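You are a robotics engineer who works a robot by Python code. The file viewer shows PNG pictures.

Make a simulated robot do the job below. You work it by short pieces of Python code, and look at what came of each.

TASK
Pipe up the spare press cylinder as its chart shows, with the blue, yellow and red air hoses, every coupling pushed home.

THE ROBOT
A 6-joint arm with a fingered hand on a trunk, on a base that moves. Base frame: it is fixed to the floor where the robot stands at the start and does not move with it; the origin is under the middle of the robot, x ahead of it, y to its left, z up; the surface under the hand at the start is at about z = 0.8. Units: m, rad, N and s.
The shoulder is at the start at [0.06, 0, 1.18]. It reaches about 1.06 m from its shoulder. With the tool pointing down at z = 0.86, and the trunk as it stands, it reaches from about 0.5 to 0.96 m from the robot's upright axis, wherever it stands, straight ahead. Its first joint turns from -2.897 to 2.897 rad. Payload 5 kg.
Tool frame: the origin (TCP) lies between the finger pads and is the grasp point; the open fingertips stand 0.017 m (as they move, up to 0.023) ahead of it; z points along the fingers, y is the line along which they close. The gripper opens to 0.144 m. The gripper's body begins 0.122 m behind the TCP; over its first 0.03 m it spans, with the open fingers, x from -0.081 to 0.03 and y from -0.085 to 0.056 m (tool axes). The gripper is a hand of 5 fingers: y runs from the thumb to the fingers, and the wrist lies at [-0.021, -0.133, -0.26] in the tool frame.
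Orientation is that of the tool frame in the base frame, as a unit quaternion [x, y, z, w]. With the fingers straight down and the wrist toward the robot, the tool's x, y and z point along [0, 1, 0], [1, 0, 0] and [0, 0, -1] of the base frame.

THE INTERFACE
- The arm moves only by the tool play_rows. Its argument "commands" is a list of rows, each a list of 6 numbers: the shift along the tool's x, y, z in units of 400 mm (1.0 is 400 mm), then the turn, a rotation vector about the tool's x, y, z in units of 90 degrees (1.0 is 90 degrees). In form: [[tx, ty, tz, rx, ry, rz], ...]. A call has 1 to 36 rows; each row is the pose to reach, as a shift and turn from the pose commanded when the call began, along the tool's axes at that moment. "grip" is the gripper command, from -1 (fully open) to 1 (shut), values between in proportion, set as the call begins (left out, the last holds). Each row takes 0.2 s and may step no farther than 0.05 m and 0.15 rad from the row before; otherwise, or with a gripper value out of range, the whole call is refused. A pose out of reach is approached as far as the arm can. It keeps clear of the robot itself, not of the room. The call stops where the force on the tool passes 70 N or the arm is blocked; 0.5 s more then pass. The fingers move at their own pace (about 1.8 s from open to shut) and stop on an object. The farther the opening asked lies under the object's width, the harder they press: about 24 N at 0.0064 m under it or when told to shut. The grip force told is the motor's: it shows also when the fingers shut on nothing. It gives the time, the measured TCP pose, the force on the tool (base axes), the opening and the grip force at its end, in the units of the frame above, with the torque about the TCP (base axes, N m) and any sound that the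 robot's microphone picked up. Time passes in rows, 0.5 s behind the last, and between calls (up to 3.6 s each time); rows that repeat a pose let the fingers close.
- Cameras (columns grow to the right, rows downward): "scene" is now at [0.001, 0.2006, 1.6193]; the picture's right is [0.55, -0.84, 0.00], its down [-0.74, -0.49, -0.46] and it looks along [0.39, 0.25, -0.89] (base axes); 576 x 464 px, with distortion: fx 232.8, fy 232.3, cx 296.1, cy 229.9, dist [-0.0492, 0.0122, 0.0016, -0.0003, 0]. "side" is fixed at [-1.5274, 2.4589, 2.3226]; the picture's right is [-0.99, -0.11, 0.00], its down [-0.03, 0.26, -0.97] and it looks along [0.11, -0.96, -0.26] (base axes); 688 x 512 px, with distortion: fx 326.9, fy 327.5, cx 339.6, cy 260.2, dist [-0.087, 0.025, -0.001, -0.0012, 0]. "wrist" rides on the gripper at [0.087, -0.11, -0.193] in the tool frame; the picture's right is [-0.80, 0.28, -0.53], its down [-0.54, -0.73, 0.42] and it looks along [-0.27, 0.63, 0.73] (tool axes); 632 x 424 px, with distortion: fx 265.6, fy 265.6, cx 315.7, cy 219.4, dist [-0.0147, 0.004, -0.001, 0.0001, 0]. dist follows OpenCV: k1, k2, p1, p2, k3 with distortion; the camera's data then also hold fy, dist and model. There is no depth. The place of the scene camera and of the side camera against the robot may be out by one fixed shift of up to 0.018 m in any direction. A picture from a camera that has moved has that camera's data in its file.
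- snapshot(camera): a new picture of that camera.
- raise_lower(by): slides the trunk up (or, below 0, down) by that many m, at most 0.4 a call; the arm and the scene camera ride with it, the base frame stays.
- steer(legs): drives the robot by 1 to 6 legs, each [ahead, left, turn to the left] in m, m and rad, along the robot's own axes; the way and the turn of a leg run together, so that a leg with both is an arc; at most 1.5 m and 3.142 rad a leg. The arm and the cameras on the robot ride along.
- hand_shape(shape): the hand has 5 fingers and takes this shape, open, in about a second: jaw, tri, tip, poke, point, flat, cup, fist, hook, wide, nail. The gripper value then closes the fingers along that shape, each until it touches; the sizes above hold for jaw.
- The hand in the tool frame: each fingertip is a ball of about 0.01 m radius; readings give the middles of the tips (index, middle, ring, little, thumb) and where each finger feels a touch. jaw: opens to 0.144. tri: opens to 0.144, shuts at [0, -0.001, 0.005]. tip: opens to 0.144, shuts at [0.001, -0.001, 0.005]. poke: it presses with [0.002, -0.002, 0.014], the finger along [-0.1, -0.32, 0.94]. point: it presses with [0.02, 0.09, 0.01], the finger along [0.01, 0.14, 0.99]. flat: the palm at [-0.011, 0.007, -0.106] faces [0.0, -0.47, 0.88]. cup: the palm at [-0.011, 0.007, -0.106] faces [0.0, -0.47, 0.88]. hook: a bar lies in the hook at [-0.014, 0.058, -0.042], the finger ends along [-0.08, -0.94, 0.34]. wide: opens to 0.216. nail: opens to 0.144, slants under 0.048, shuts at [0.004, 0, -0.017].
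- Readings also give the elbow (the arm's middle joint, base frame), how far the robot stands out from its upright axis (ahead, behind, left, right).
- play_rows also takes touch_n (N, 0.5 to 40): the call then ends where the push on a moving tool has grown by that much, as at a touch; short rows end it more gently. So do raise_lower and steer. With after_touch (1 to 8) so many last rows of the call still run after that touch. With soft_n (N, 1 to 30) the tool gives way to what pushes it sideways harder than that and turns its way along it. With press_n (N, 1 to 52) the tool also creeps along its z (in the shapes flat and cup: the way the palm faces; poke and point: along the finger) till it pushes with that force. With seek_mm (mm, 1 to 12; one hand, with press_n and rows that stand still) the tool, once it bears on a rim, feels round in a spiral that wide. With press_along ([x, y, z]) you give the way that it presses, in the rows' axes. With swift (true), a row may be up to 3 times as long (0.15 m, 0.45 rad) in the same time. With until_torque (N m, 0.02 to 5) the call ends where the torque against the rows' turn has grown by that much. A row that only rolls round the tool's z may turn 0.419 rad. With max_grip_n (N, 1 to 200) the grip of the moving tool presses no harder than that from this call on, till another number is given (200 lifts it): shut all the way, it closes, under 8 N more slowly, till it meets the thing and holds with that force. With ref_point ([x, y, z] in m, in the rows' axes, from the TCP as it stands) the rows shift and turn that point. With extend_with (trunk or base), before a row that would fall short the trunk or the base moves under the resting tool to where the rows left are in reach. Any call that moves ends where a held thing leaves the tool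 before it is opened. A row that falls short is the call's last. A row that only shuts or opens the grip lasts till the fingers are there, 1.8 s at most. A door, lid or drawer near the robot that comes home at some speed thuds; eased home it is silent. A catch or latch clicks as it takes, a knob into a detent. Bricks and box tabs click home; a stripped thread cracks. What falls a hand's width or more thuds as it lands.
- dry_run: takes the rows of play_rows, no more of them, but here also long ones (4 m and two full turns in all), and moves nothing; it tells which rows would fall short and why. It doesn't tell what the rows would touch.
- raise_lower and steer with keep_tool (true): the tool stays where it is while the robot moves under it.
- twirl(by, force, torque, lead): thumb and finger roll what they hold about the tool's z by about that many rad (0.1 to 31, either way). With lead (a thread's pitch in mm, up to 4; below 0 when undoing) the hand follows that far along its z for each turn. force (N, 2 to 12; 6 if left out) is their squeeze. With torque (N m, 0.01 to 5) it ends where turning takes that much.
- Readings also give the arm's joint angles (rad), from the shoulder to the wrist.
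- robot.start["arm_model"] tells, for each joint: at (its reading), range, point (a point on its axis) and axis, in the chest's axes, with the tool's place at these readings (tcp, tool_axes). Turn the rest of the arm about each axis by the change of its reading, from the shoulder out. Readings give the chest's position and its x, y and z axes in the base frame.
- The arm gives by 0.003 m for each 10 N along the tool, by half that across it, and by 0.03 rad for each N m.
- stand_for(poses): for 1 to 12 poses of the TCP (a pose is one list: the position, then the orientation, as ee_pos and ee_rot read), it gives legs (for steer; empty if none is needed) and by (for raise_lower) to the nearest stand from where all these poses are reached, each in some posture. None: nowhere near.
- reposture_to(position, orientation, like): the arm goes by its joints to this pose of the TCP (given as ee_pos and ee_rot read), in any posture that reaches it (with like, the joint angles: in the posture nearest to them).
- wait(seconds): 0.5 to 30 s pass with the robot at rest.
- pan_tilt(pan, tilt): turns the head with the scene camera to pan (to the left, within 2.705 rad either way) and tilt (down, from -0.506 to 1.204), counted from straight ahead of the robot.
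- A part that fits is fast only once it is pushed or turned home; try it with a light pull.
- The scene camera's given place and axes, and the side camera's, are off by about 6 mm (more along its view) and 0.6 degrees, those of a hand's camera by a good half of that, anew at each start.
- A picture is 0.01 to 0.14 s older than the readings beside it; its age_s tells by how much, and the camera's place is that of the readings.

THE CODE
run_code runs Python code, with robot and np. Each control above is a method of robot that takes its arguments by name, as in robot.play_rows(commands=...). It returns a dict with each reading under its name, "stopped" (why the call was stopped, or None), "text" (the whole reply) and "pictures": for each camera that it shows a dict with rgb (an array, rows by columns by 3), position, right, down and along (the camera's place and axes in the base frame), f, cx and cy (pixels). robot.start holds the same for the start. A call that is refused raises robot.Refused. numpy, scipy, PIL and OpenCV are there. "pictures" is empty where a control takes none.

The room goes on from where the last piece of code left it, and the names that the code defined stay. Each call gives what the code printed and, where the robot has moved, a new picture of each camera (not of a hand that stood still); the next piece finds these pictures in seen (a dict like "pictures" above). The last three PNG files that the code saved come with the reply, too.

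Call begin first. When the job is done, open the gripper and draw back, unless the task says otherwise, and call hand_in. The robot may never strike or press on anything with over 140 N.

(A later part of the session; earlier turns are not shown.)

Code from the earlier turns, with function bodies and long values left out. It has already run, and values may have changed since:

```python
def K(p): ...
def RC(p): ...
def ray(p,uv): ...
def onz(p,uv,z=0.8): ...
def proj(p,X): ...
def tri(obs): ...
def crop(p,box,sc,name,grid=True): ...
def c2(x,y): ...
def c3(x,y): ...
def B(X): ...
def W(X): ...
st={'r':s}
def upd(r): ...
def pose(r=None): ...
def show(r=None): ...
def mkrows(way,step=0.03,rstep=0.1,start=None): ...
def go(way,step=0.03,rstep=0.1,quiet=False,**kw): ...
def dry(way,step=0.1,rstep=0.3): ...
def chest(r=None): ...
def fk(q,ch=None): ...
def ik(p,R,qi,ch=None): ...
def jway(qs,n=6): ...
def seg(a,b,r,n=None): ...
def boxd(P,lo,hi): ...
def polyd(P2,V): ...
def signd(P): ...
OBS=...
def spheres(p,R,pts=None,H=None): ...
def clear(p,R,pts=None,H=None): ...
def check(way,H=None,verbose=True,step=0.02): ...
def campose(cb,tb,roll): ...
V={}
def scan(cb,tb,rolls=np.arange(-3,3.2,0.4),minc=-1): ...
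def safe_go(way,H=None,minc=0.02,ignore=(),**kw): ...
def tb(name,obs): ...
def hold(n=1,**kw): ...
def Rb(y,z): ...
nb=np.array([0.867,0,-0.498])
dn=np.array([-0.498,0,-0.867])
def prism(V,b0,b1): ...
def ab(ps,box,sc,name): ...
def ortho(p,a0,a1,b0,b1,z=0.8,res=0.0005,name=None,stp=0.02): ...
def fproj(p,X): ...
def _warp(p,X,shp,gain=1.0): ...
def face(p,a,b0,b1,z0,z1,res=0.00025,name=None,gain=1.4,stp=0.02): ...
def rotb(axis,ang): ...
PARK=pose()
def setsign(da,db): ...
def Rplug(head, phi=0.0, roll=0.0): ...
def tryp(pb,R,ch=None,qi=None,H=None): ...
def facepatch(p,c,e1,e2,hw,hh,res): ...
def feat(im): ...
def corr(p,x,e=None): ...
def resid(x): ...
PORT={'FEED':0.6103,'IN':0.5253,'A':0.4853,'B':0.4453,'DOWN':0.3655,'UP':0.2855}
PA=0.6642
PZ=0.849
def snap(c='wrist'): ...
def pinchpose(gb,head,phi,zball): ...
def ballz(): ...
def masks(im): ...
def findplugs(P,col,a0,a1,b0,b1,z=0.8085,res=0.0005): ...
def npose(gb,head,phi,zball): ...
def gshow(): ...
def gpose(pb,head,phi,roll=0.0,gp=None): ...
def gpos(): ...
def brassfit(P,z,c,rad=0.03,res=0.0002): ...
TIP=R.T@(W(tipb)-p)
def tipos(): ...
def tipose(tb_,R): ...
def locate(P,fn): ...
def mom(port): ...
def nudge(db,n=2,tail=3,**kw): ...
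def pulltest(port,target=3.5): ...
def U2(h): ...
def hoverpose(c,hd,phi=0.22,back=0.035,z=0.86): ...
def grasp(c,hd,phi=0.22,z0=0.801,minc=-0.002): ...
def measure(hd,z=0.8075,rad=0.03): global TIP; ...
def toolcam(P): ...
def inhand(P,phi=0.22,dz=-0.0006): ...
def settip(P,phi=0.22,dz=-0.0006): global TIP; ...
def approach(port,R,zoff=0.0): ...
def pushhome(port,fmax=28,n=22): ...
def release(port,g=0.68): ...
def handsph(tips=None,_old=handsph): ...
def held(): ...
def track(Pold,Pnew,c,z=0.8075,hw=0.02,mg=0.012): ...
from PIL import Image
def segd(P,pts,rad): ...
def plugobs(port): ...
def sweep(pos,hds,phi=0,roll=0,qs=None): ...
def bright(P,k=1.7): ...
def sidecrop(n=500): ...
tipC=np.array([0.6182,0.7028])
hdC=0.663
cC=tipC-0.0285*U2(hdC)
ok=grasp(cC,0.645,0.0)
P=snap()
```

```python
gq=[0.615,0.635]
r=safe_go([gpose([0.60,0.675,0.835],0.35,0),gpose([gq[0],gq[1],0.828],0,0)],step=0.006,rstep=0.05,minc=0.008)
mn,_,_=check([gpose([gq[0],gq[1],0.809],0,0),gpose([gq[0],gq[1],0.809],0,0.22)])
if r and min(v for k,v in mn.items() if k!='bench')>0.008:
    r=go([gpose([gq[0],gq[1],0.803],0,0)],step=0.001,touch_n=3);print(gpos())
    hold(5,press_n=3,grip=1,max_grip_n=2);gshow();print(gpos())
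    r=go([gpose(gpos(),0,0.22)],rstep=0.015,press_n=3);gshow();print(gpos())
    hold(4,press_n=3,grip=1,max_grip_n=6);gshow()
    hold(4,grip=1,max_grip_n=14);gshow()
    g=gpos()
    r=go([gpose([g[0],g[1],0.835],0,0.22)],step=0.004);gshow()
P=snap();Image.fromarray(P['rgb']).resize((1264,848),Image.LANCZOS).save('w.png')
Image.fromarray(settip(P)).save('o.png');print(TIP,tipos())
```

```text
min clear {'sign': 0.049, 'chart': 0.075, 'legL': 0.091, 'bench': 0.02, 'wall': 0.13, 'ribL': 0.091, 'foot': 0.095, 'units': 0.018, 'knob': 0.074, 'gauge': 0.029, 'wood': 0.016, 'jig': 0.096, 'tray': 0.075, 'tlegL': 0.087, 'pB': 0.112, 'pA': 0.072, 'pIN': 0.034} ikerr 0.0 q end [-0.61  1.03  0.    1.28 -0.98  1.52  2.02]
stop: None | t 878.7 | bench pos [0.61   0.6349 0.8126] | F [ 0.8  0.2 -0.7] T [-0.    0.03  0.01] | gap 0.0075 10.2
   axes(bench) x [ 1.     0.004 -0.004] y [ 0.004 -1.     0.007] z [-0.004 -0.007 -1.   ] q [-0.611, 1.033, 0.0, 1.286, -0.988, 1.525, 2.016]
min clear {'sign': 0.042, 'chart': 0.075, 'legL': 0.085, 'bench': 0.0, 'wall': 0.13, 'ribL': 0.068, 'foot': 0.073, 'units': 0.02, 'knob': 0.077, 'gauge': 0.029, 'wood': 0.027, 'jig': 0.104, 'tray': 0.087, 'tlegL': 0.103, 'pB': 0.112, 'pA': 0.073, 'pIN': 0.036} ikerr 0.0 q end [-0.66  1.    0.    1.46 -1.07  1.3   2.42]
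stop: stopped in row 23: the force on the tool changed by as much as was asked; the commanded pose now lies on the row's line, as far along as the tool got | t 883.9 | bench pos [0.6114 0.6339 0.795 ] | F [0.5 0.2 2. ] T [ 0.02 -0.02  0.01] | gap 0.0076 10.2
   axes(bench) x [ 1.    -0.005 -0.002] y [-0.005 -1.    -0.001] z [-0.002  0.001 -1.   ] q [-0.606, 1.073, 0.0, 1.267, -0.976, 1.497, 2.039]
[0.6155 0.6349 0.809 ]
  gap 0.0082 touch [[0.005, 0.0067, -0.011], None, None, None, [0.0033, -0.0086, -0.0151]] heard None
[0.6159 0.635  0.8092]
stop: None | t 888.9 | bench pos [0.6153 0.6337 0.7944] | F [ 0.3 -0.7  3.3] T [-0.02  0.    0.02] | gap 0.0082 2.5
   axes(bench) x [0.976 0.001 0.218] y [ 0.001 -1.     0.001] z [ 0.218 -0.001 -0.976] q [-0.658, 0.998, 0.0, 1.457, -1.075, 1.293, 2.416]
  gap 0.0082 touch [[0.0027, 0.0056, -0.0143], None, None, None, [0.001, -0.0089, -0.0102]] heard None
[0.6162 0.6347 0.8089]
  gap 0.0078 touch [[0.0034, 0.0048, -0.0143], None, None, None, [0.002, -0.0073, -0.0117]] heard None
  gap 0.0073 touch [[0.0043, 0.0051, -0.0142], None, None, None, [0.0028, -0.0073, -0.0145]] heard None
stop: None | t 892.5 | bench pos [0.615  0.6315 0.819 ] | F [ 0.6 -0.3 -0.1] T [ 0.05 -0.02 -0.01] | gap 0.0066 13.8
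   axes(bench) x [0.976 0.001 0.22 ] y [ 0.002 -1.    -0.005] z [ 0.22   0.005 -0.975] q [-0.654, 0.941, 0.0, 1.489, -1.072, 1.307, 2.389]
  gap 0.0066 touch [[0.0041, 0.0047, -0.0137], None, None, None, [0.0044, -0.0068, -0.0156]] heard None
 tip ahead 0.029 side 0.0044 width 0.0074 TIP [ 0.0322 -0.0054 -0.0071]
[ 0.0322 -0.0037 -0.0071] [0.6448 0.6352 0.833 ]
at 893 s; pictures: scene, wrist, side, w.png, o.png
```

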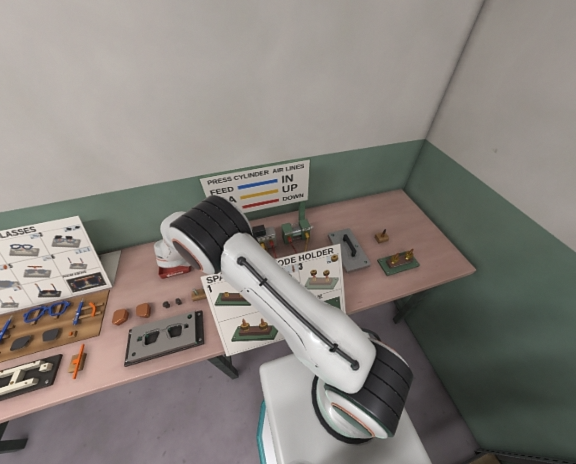

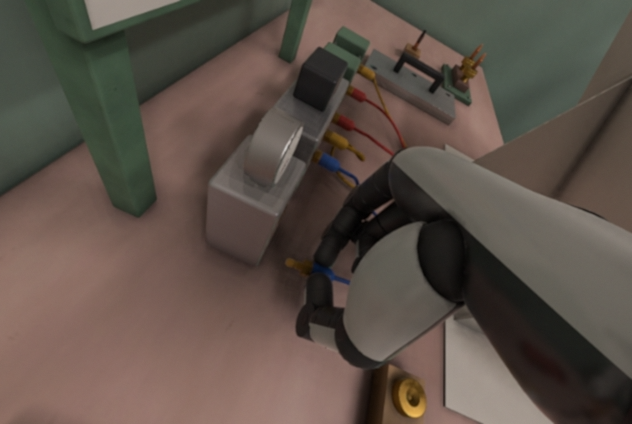

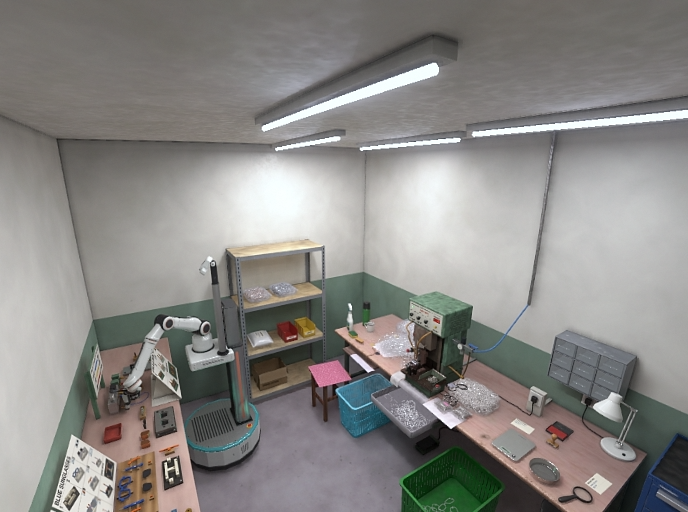

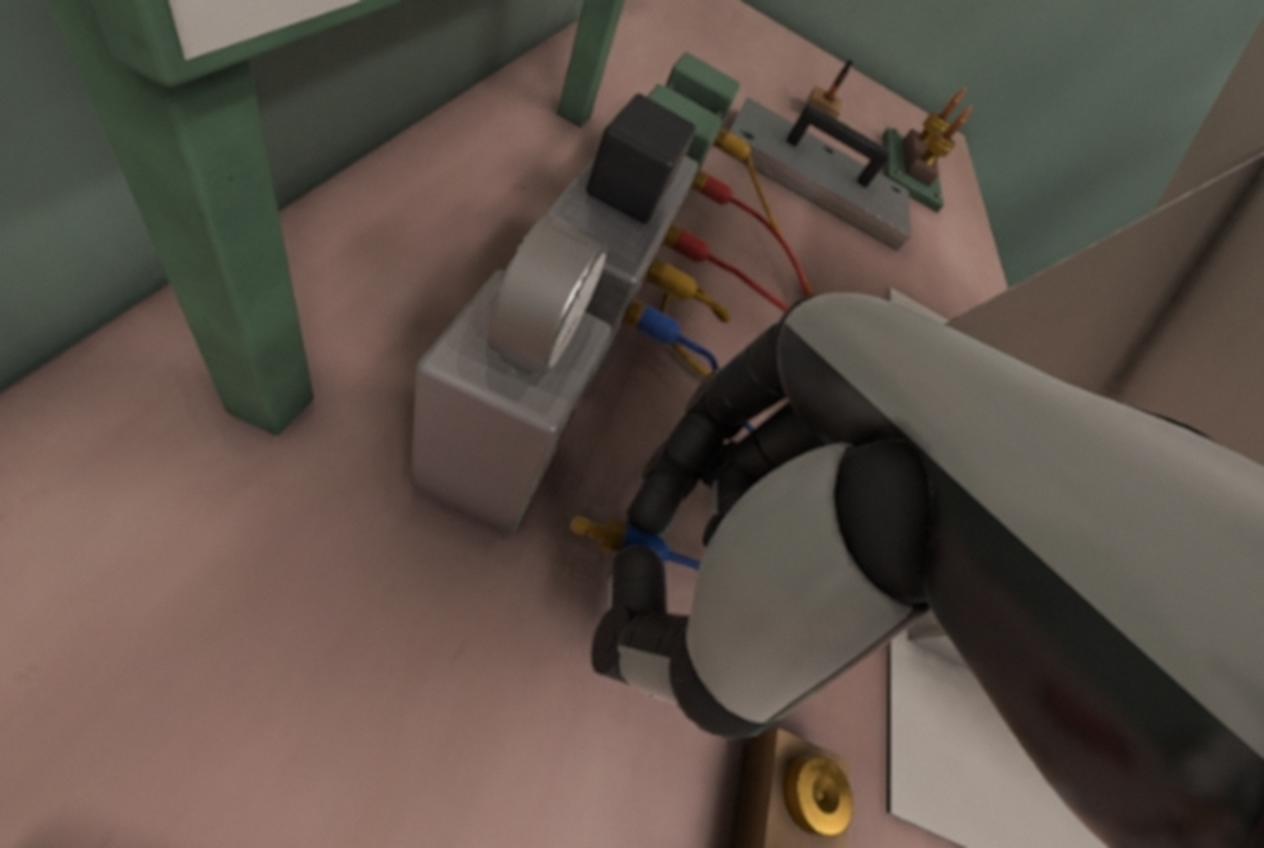

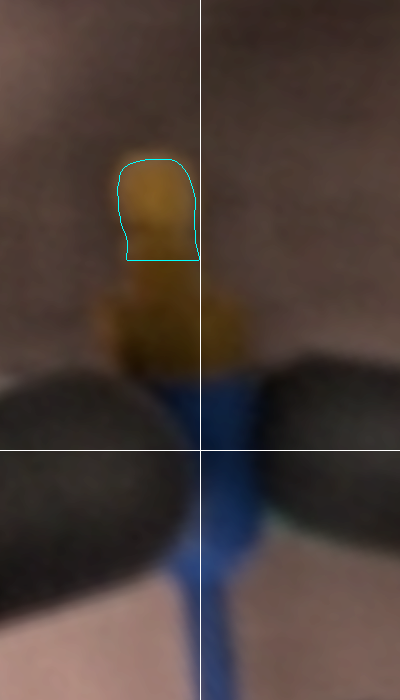

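```python
RI=Rplug(-0.07,0.22,0)
r=safe_go([tipose([PA-0.018,0.62,PZ],RI),tipose([PA-0.014,PORT['FEED'],PZ],RI)],step=0.004,rstep=0.03,minc=0.004)
if r:
    P=snap();settip(P);print(tipos())
    d=approach('FEED',RI);print('depth',d)
P=snap()
ortho(bright(P,2.0),0.615,0.675,0.57,0.65,0.849,0.00008,'o.png',0.005)
```

```text
min clear {'sign': 0.058, 'chart': 0.074, 'legL': 0.11, 'bench': 0.032, 'ribL': 0.074, 'foot': 0.091, 'units': 0.032, 'knob': 0.057, 'gauge': 0.045, 'wood': 0.047, 'jig': 0.13, 'tray': 0.103, 'tlegL': 0.129, 'pB': 0.092, 'pA': 0.054, 'pIN': 0.023} ikerr 0.0 q end [-0.62  0.92  0.    1.49 -1.07  1.36  2.38]
stop: None | t 895.0 | bench pos [0.6212 0.6107 0.8358] | F [ 0.6 -0.5 -0.6] T [ 0.    0.   -0.01] | gap 0.0064 13.8
   axes(bench) x [ 0.972 -0.072  0.221] y [-0.075 -0.997  0.002] z [ 0.221 -0.018 -0.975] q [-0.62, 0.915, 0.0, 1.489, -1.065, 1.36, 2.379]
 tip ahead 0.0292 side 0.0039 width 0.0067 TIP [ 0.0324 -0.0049 -0.007 ]
[0.6514 0.6117 0.8498]
  at [0.6584 0.6101 0.8497]
  tip [0.6696 0.6104 0.8495] F [-1.1 -0.1  0.2] M [-0.001  0.02   0.021] gap 0.0066 heard None stopped in row 20: the force on the tool changed by as much as was asked; the commanded pose now lies on the row's line, as far along as the tool got [ 0.0053  0.0118 -0.0153  0.0048 -0.0143 -0.0178]
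  gap 0.0066 touch [[0.0054, 0.0059, -0.0135], None, None, None, [0.0052, -0.0073, -0.015]] heard None
depth 0.005419632820666487
at 901 s; pictures: scene, wrist, side, o.png
```

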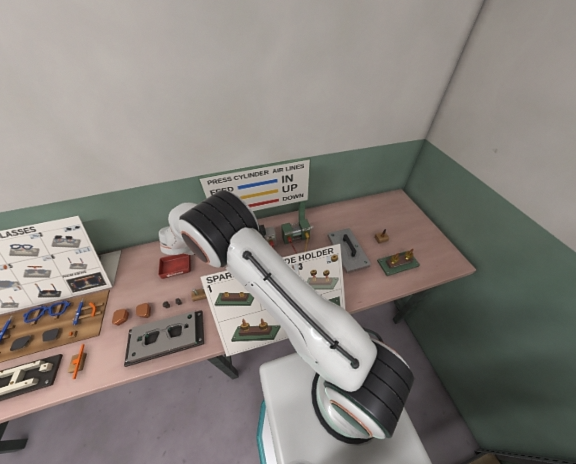

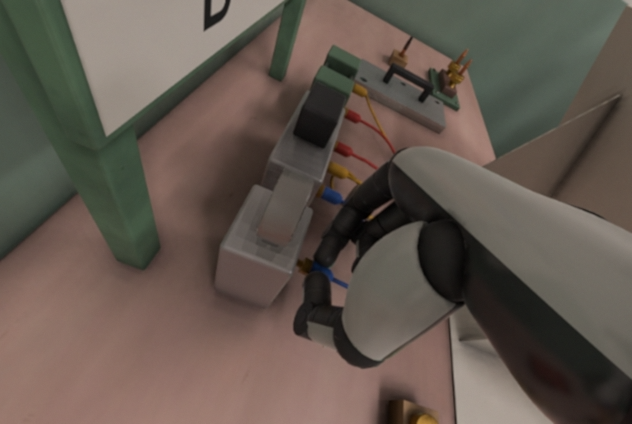

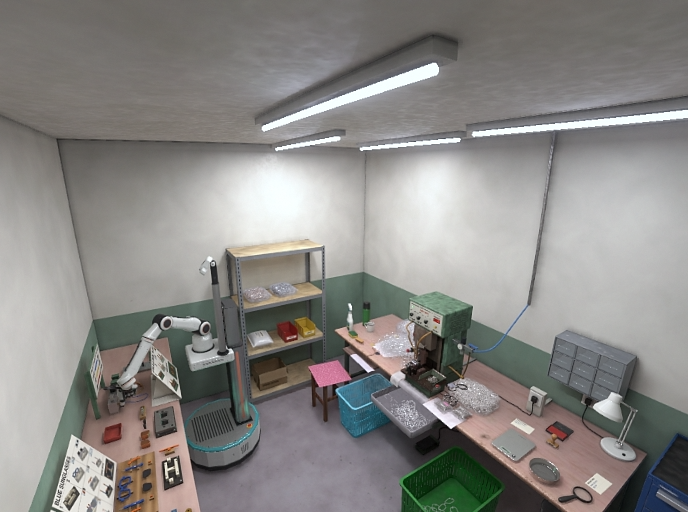

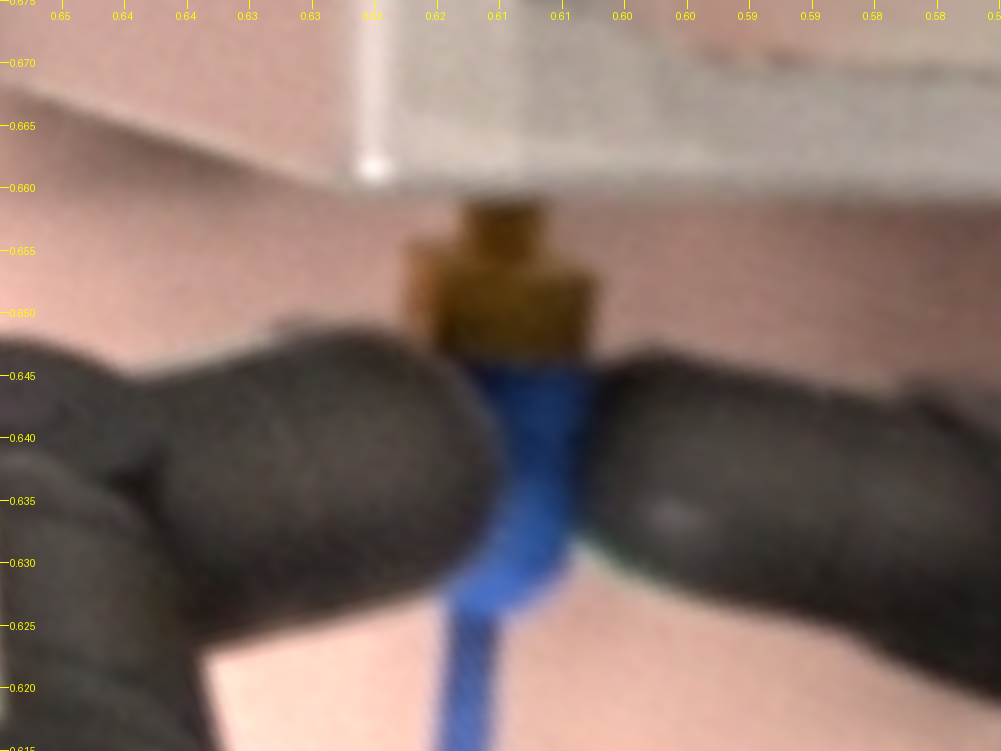

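```python
nudge([0.002,-0.0007,0]);mom('FEED')
hold(5,grip=1,max_grip_n=20);gshow()
h=pushhome('FEED');print('heard',h);gshow()
if h:
    P=pulltest('FEED')
else: P=snap()
ortho(bright(P,2.0),0.615,0.675,0.57,0.65,0.849,0.00008,'o.png',0.005)
```

```text
tip [0.67   0.6101 0.8493] F [-4.3  0.2  0.5] M [-0.023  0.041 -0.041] gap 0.0066 heard None None [ 0.0053  0.0118 -0.0153  0.0048 -0.0143 -0.0178]
  gap 0.0064 touch [[0.0033, 0.0042, -0.0139], None, None, None, [0.004, -0.0072, -0.015]] heard None
  tip [0.6691 0.6105 0.8486] F [-2.9  0.6  0.5] M [-0.005 -0.009 -0.021] gap 0.0064 heard None None [ 0.0046  0.0119 -0.0168  0.0043 -0.0155 -0.0179]
  tip [0.6712 0.6103 0.8483] F [-6.3  0.4  0.6] M [-0.015 -0.016  0.031] gap 0.0064 heard None None [ 0.0046  0.0119 -0.0168  0.0023 -0.0151 -0.018 ]
  tip [0.6716 0.6098 0.8485] F [-6.2  0.2  1.6] M [0.031 0.057 0.014] gap 0.0064 heard None None [ 0.0048  0.0116 -0.0158  0.0023 -0.0151 -0.018 ]
  tip [0.6738 0.6095 0.8493] F [-7.5 -0.2  1.9] M [0.044 0.034 0.029] gap 0.0064 heard None None [ 0.0052  0.0121 -0.0163  0.0023 -0.0151 -0.018 ]
  tip [0.6744 0.6094 0.8495] F [-9.6 -0.2  2.2] M [-0.019  0.002 -0.066] gap 0.0064 heard None None [ 0.0053  0.0116 -0.0151  0.0023 -0.0151 -0.018 ]
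  tip [0.675  0.6097 0.85  ] F [-10.2   0.2   0.7] M [-0.002 -0.052  0.007] gap 0.0064 heard None None [ 0.0056  0.0129 -0.0167  0.0023 -0.0151 -0.018 ]
  tip [0.6748 0.6111 0.8497] F [-12.7  -0.3   3.2] M [-0.022  0.042 -0.009] gap 0.0064 heard None None [ 0.0056  0.0129 -0.0167  0.0023 -0.0151 -0.018 ]
  tip [0.6771 0.6094 0.8499] F [-14.3  -0.5   2.6] M [ 0.019  0.003 -0.   ] gap 0.0064 heard None None [ 0.0056  0.0129 -0.0167  0.0016 -0.0154 -0.0186]
  tip [0.6765 0.609  0.8508] F [-14.   -0.    2.1] M [ 0.022  0.005 -0.035] gap 0.0064 heard None None [ 0.0056  0.0129 -0.0167  0.0016 -0.0154 -0.0186]
  tip [0.6766 0.6103 0.849 ] F [-16.2  -0.7   4.9] M [0.027 0.06  0.005] gap 0.0065 heard None None [ 0.0056  0.0129 -0.0167  0.0016 -0.0154 -0.0186]
  tip [0.6771 0.6101 0.8495] F [-15.9  -1.    0.9] M [-0.028 -0.046  0.01 ] gap 0.0061 heard None None [ 0.0052  0.0124 -0.0158  0.0016 -0.0154 -0.0186]
  tip [0.6805 0.6093 0.8517] F [-13.7  -0.3   3.3] M [-0.011  0.    -0.063] gap 0.0061 heard None None [ 0.0067  0.0116 -0.0161  0.0009 -0.0143 -0.0188]
  tip [0.6808 0.6096 0.8516] F [-15.4  -1.1   4.4] M [-0.005  0.027 -0.096] gap 0.0061 heard None None [ 0.0067  0.0116 -0.0161  0.0009 -0.0143 -0.0188]
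  tip [0.6812 0.6098 0.8501] F [-12.5  -2.8   2.9] M [ 0.015  0.004 -0.032] gap 0.0061 heard None None [ 0.0067  0.0116 -0.0161  0.0009 -0.0143 -0.0188]
  tip [0.6828 0.6111 0.85  ] F [-13.5  -3.9   3.3] M [0.01  0.028 0.008] gap 0.0061 heard snap None [ 0.0067  0.0116 -0.0161  0.0011 -0.0143 -0.0196]
heard snap
  gap 0.0061 touch [[0.0046, 0.0059, -0.0148], None, None, None, [0.002, -0.006, -0.0156]] heard snap
  tip [0.6828 0.6111 0.85  ] F [-13.5  -3.9   3.3] M [0.01  0.028 0.008] gap 0.0061 heard snap None [ 0.0067  0.0116 -0.0161  0.0011 -0.0143 -0.0196]
  tip [0.6818 0.6105 0.8519] F [-6.5 -3.8  1.7] M [ 0.016 -0.035  0.048] gap 0.0055 heard None None [ 0.0067  0.0116 -0.0161  0.002  -0.0137 -0.0179]
  tip [0.6805 0.6104 0.8507] F [-1.2 -0.7  0.4] M [ 0.01  -0.018  0.012] gap 0.0049 heard None None [ 0.0067  0.0116 -0.0161  0.003  -0.0137 -0.0182]
  tip [0.68   0.6106 0.8509] F [ 2.4 -1.5 -0.6] M [-0.033 -0.028  0.009] gap 0.0048 heard None None [ 0.0067  0.0116 -0.0161  0.0045 -0.0142 -0.0183]
  tip [0.6804 0.6108 0.852 ] F [ 3.2  0.2 -0.8] M [0.008 0.023 0.029] gap 0.0047 heard None None [ 0.0067  0.0116 -0.0161  0.0045 -0.0142 -0.0183]
  tip [0.6805 0.6106 0.8518] F [2.2 1.5 2.4] M [0.005 0.089 0.015] gap 0.0047 heard None None [ 0.0067  0.0116 -0.0161  0.004  -0.015  -0.0179]
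at 924 s; pictures: scene, wrist, side, o.png
```

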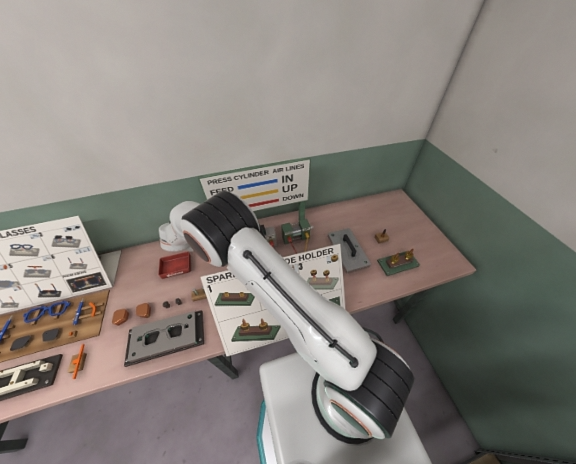

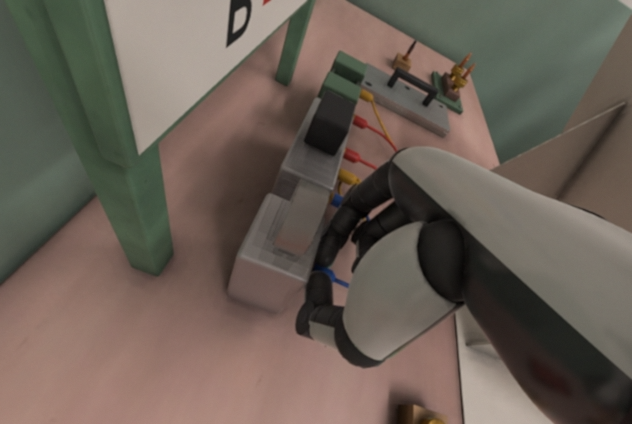

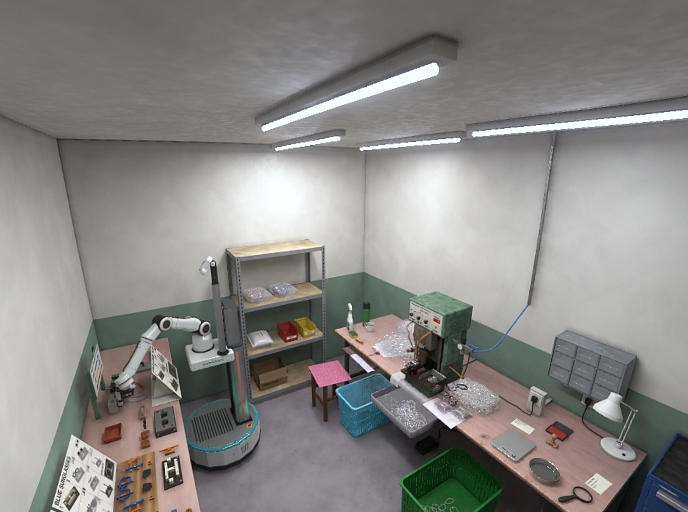

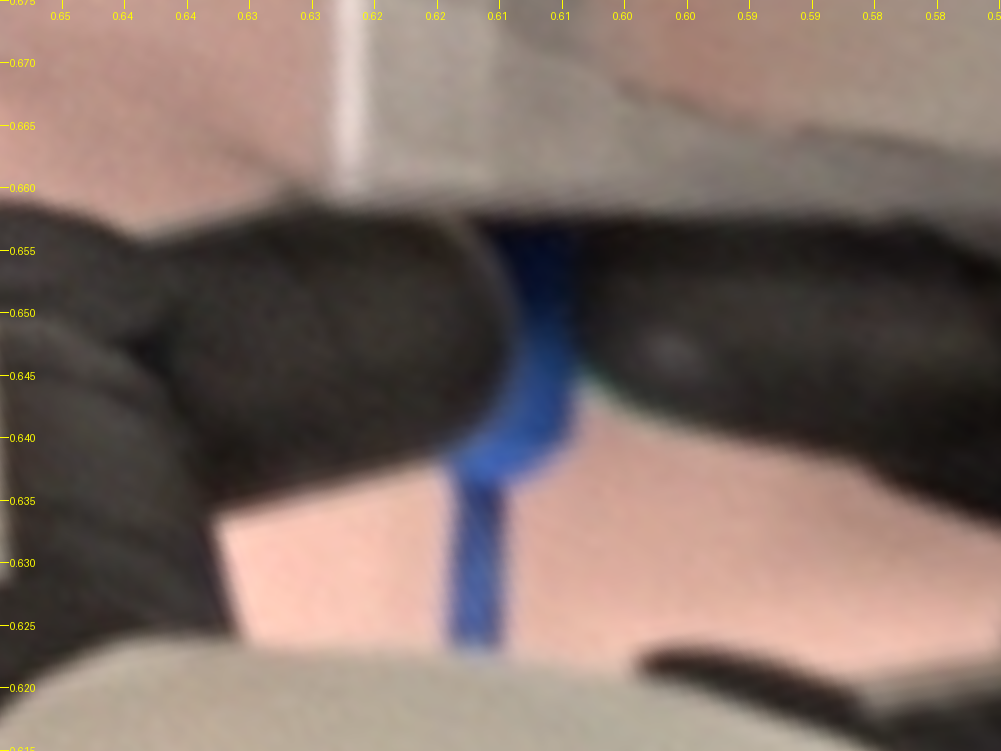

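```python
P=release('FEED',0.68);gshow();OBS['pFEED']=plugobs('FEED')
r=safe_go([gpose([0.59,0.58,0.96],0,0.1),gpose([0.57,0.52,1.02],0,0.0)],step=0.015,minc=0.01)
P=snap();V['f1']=P
i1=ortho(bright(P,1.2),0.60,0.69,0.26,0.64,0.849,0.0003,None,0.01);i1.save('o2.png')
r=safe_go([gpose([0.56,0.44,1.14],0.3,0.0),gpose([0.56,0.42,1.20],0.8,0.0)],step=0.02,minc=0.02)
P=snap();Image.fromarray(P['rgb']).resize((1264,848),Image.LANCZOS).save('w.png');V['f2']=P
ortho(P,0.40,0.74,0.18,0.76,0.803,0.0005,'o.png',0.02)
```

```text
gap 0.0242 touch None heard None
stop: None | t 929.4 | bench pos [0.6096 0.6077 0.8867] | F [ 0.2 -0.6  0.3] T [ 0.01 -0.03 -0.03] | gap 0.0242 0.0
   axes(bench) x [ 0.973 -0.063  0.22 ] y [-0.064 -0.998  0.001] z [ 0.22  -0.015 -0.975] q [-0.627, 0.791, 0.0, 1.562, -1.068, 1.407, 2.325]
  gap 0.0242 touch None heard None
min clear {'sign': 0.063, 'chart': 0.072, 'legL': 0.147, 'bench': 0.107, 'ribL': 0.078, 'foot': 0.141, 'units': 0.057, 'knob': 0.067, 'gauge': 0.058, 'wood': 0.086, 'pB': 0.116, 'pA': 0.094, 'pIN': 0.075, 'pFEED': 0.06} ikerr 0.0 q end [-0.49  0.48  0.    1.72 -1.05  1.59  1.85]
stop: None | t 931.9 | bench pos [0.5655 0.5216 1.0048] | F [ 0.2 -0.8  0.8] T [0.03 0.03 0.  ] | gap 0.0242 0.1
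   axes(bench) x [ 1.     0.002 -0.003] y [ 0.002 -1.     0.001] z [-0.003 -0.001 -1.   ] q [-0.489, 0.473, 0.0, 1.719, -1.047, 1.593, 1.84]
min clear {'sign': 0.069, 'chart': 0.089, 'ribR': 0.147, 'ribL': 0.128, 'knob': 0.146, 'gauge': 0.142} ikerr 0.0 q end [-0.25 -0.11  0.    1.99 -0.98  1.17  1.  ]
stop: None | t 935.2 | bench pos [0.5576 0.4144 1.1869] | F [ 0.2 -0.8  0.3] T [-0.   -0.04  0.02] | gap 0.0242 0.0
   axes(bench) x [0.701 0.713 0.003] y [ 0.713 -0.701 -0.   ] z [ 0.002  0.002 -1.   ] q [-0.246, -0.11, 0.0, 1.986, -0.979, 1.178, 0.995]
at 935 s; pictures: scene, wrist, side, o2.png, w.png, o.png
```

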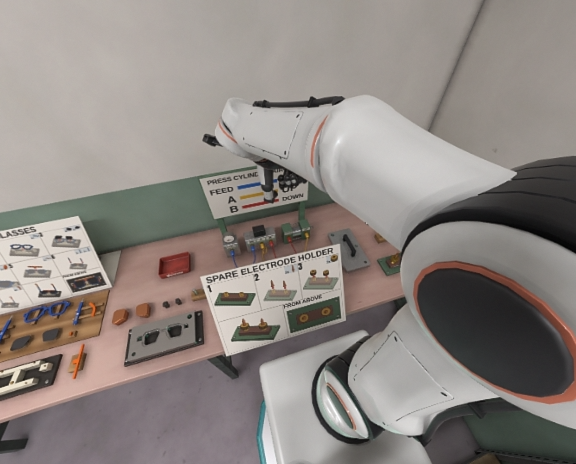

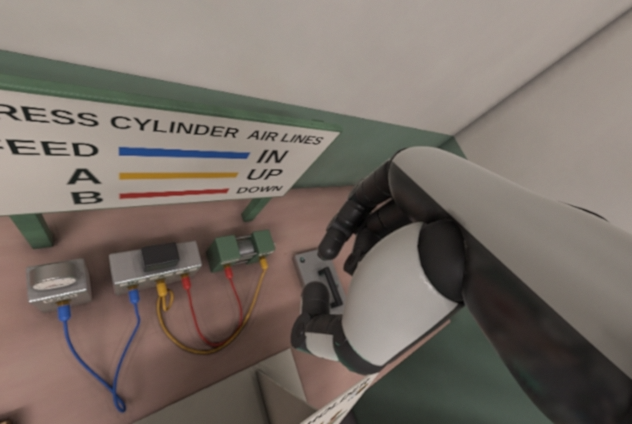

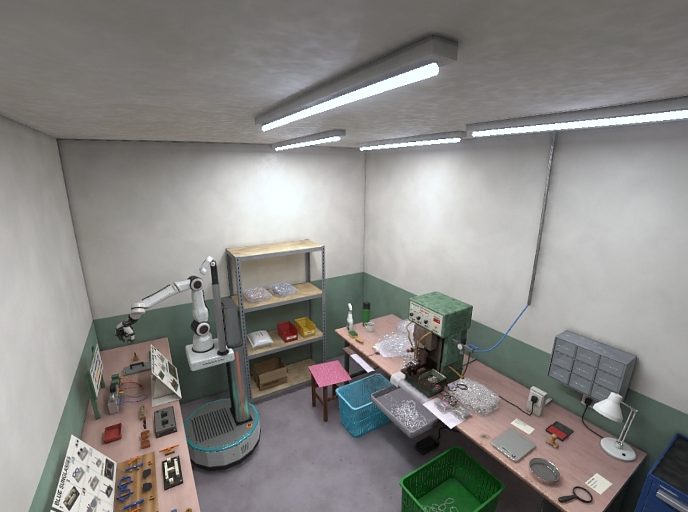

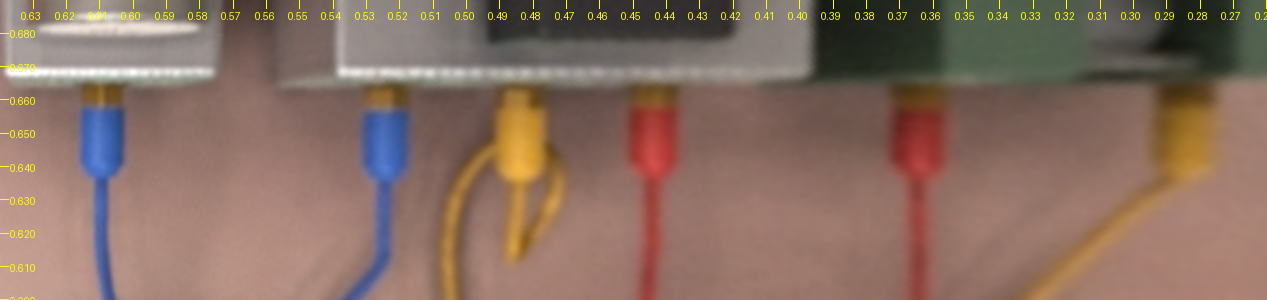

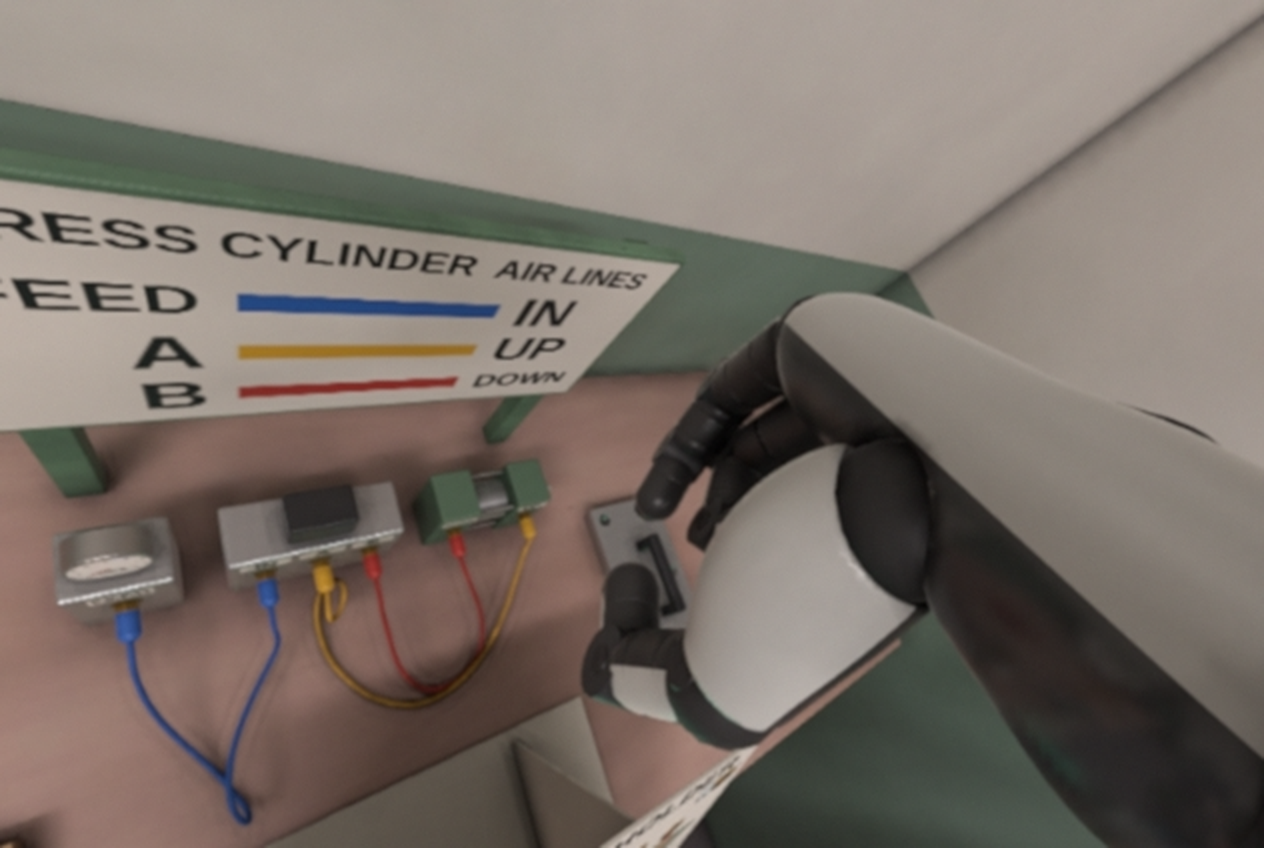

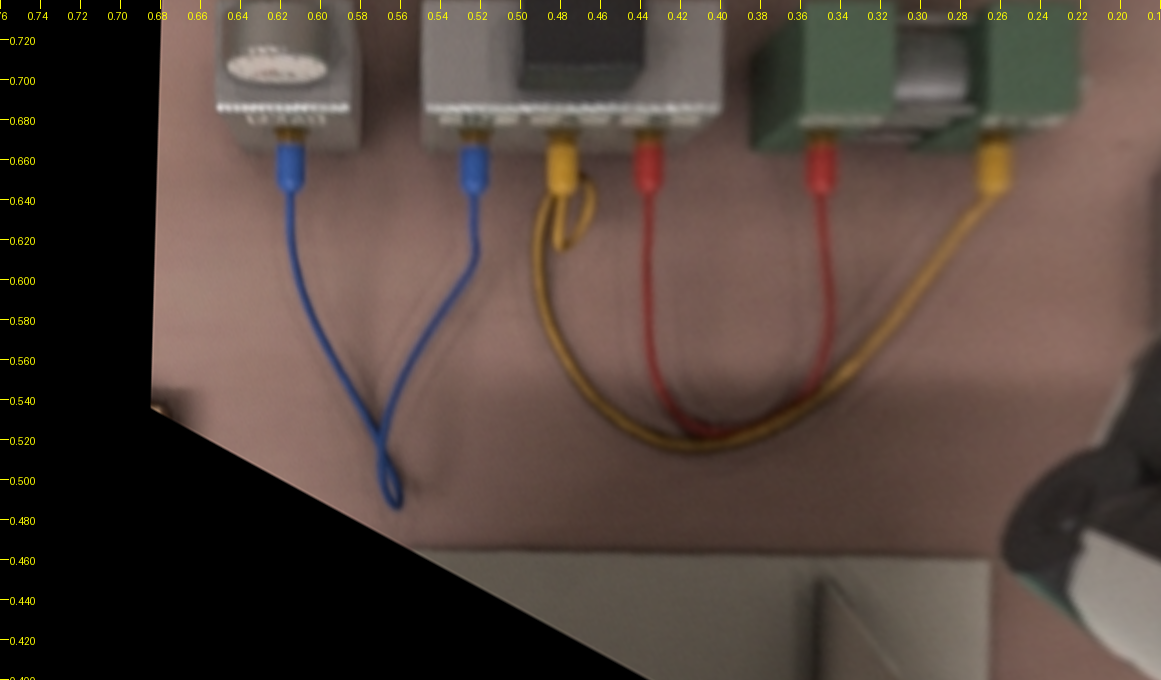

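```python
print(PARK, B(PARK[0]), B(PARK[1][:,1]),B(PARK[1][:,2]),nb,dn)
pk,Rk=PARK
pre=(pk-0.10*Rk[:,2],Rk)
print(B(pre[0]))
way=[gpose([0.56,0.46,1.22],1.2,0),(W([0.53,0.48,1.20]),Rplug(np.pi/2,0,0.25)),(pk-0.16*Rk[:,2],Rk)]
for w_ in way: print(B(w_[0]),B(w_[1][:,2]).round(2))
print(check(way)[2]);print(dry(way,0.05,0.15)['text'][:300])
ortho(V['f2'],0.25,0.50,0.2,0.72,0.803,0.0005,'o.png',0.02)
```

```text
(array([0.0212, 0.6255, 1.0111]), array([[-0.6219,  0.6505, -0.436 ],
       [ 0.7831,  0.5153, -0.3483],
       [-0.0018, -0.558 , -0.8298]])) [0.3985 0.4826 1.0111] [ 0.8297  0.0113 -0.558 ] [-0.558  -0.0098 -0.8298] [ 0.867  0.    -0.498] [-0.498  0.    -0.867]
[0.4543 0.4836 1.0941]
[0.5595 0.4559 1.206 ] [ 0.  0. -1.]
[0.53 0.48 1.2 ] [-0.25  0.   -0.97]
[0.4877 0.4842 1.1439] [-0.56 -0.01 -0.83]
min clear {'sign': 0.109, 'chart': 0.142} ikerr 0.0 q end [-0.15  0.08  0.    1.81 -0.42  1.42 -0.26]
[-0.1535  0.0816  0.      1.809  -0.4171  1.4166 -0.2572]
every row is in reach
fingertips at the last pose, as now bent (base frame): [[0.109, 0.702, 1.145], [0.125, 0.692, 1.204], [0.14, 0.676, 1.214], [0.154, 0.666, 1.223], [0.082, 0.679, 1.172]]
at 935 s; pictures: scene, wrist, side, o.png
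```

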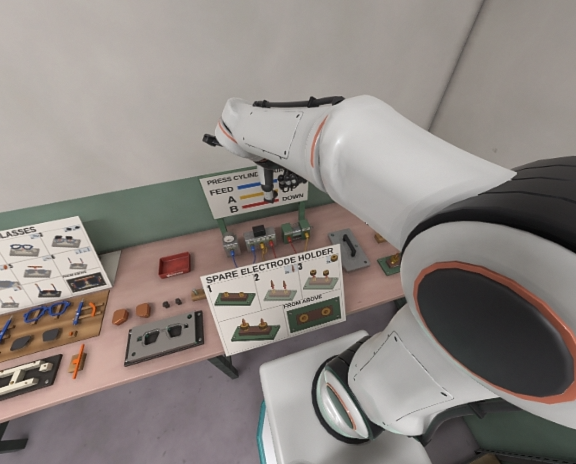

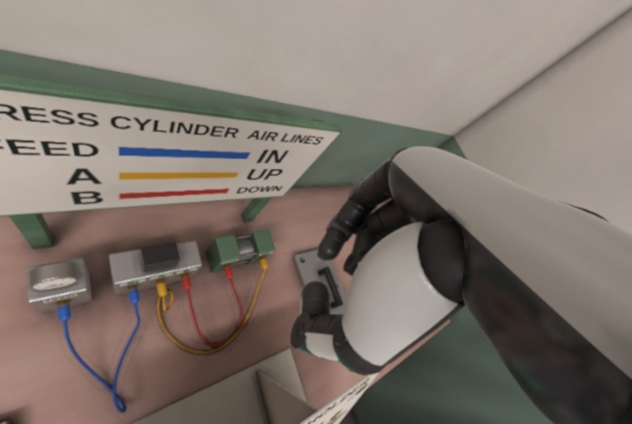

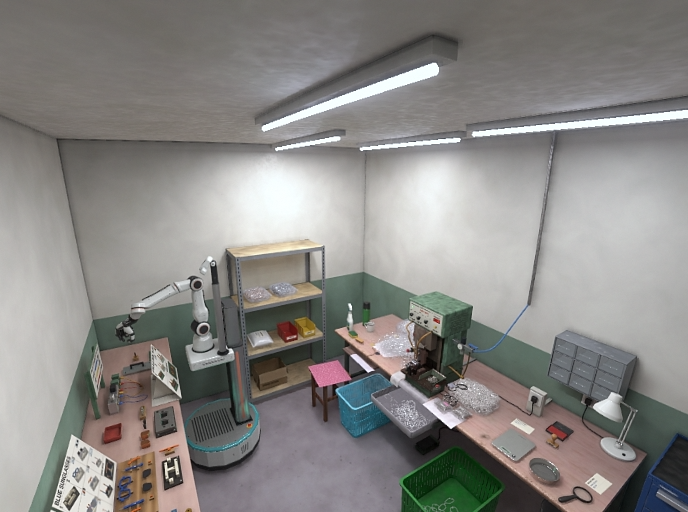

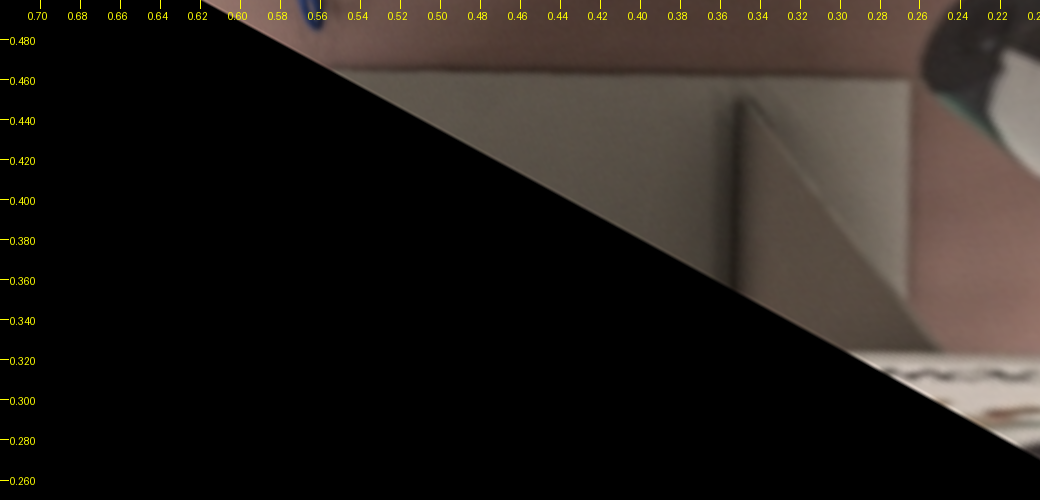

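```python
RS=Rb(nb,dn);pS=W([0.398,0.483,1.013])
way=[gpose([0.56,0.46,1.22],1.2,0),(W([0.53,0.48,1.20]),Rplug(np.pi/2,0,0.25)),(pS-0.18*RS[:,2],RS)]
r=safe_go(way,step=0.02,rstep=0.08,minc=0.03)
if r:
    upd(robot.hand_shape(shape='jaw'));hold(6,grip=0.1,max_grip_n=20);gshow();print(np.array(st['r']['fingertips']))
    r=safe_go([(pS-0.10*RS[:,2],RS)],step=0.012,minc=0.01)
P=snap();Image.fromarray(P['rgb']).resize((1264,848),Image.LANCZOS).save('w.png')
Sd=snap('side');Image.fromarray(Sd['rgb']).crop((85,300,225,440)).resize((980,980),Image.LANCZOS).save('s.png')
check([(pS,RS)]);check([(pS+W([0.0,-0.048,0]),RS),(pS+W([0.135,-0.048,0]),RS)])
```

```text
min clear {'sign': 0.13, 'chart': 0.142} ikerr 0.0 q end [-0.16  0.01  0.    1.83 -0.42  1.4  -0.23]
stop: None | t 939.6 | bench pos [0.4877 0.4831 1.1679] | F [ 1.1 -1.1  0.5] T [ 0.01  0.03 -0.01] | gap 0.0242 0.1
   axes(bench) x [0.002 1.    0.003] y [ 0.868  0.    -0.497] z [-0.497  0.003 -0.868] q [-0.147, 0.01, 0.0, 1.826, -0.415, 1.396, -0.239]
  gap 0.0645 touch None heard None
[[ 0.0087  0.0416  0.0053]
 [-0.016   0.0427  0.0049]
 [-0.039   0.0428  0.0002]
 [-0.0621  0.0463 -0.0172]
 [-0.0002 -0.0438  0.004 ]]
min clear {'sign': 0.041, 'ribR': 0.109, 'ribL': 0.116} ikerr 0.0 q end [-0.17 -0.05  0.    2.06 -0.35  1.18 -0.13]
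stop: None | t 945.1 | bench pos [0.4479 0.484  1.1003] | F [-0.3  0.4 -0.3] T [-0.02 -0.01 -0.02] | gap 0.0645 0.1
   axes(bench) x [0.002 1.    0.004] y [ 0.866  0.    -0.499] z [-0.499  0.004 -0.866] q [-0.166, -0.047, 0.0, 2.059, -0.346, 1.182, -0.141]
min clear {'sign': 0.02, 'ribR': 0.065, 'ribL': 0.092} ikerr 0.0 q end [-0.19 -0.06  0.    2.31 -0.27  0.9  -0.01]
min clear {'sign': -0.011, 'chart': 0.116, 'ribR': 0.024, 'ribL': 0.115, 'units': 0.124, 'knob': 0.102, 'pB': 0.138, 'pDOWN': 0.142, 'pA': 0.143} ikerr 0.0 q end [-0.04  0.26  0.    1.92 -0.27  0.98 -0.2 ]
at 945 s; pictures: scene, wrist, side, w.png, s.png
```

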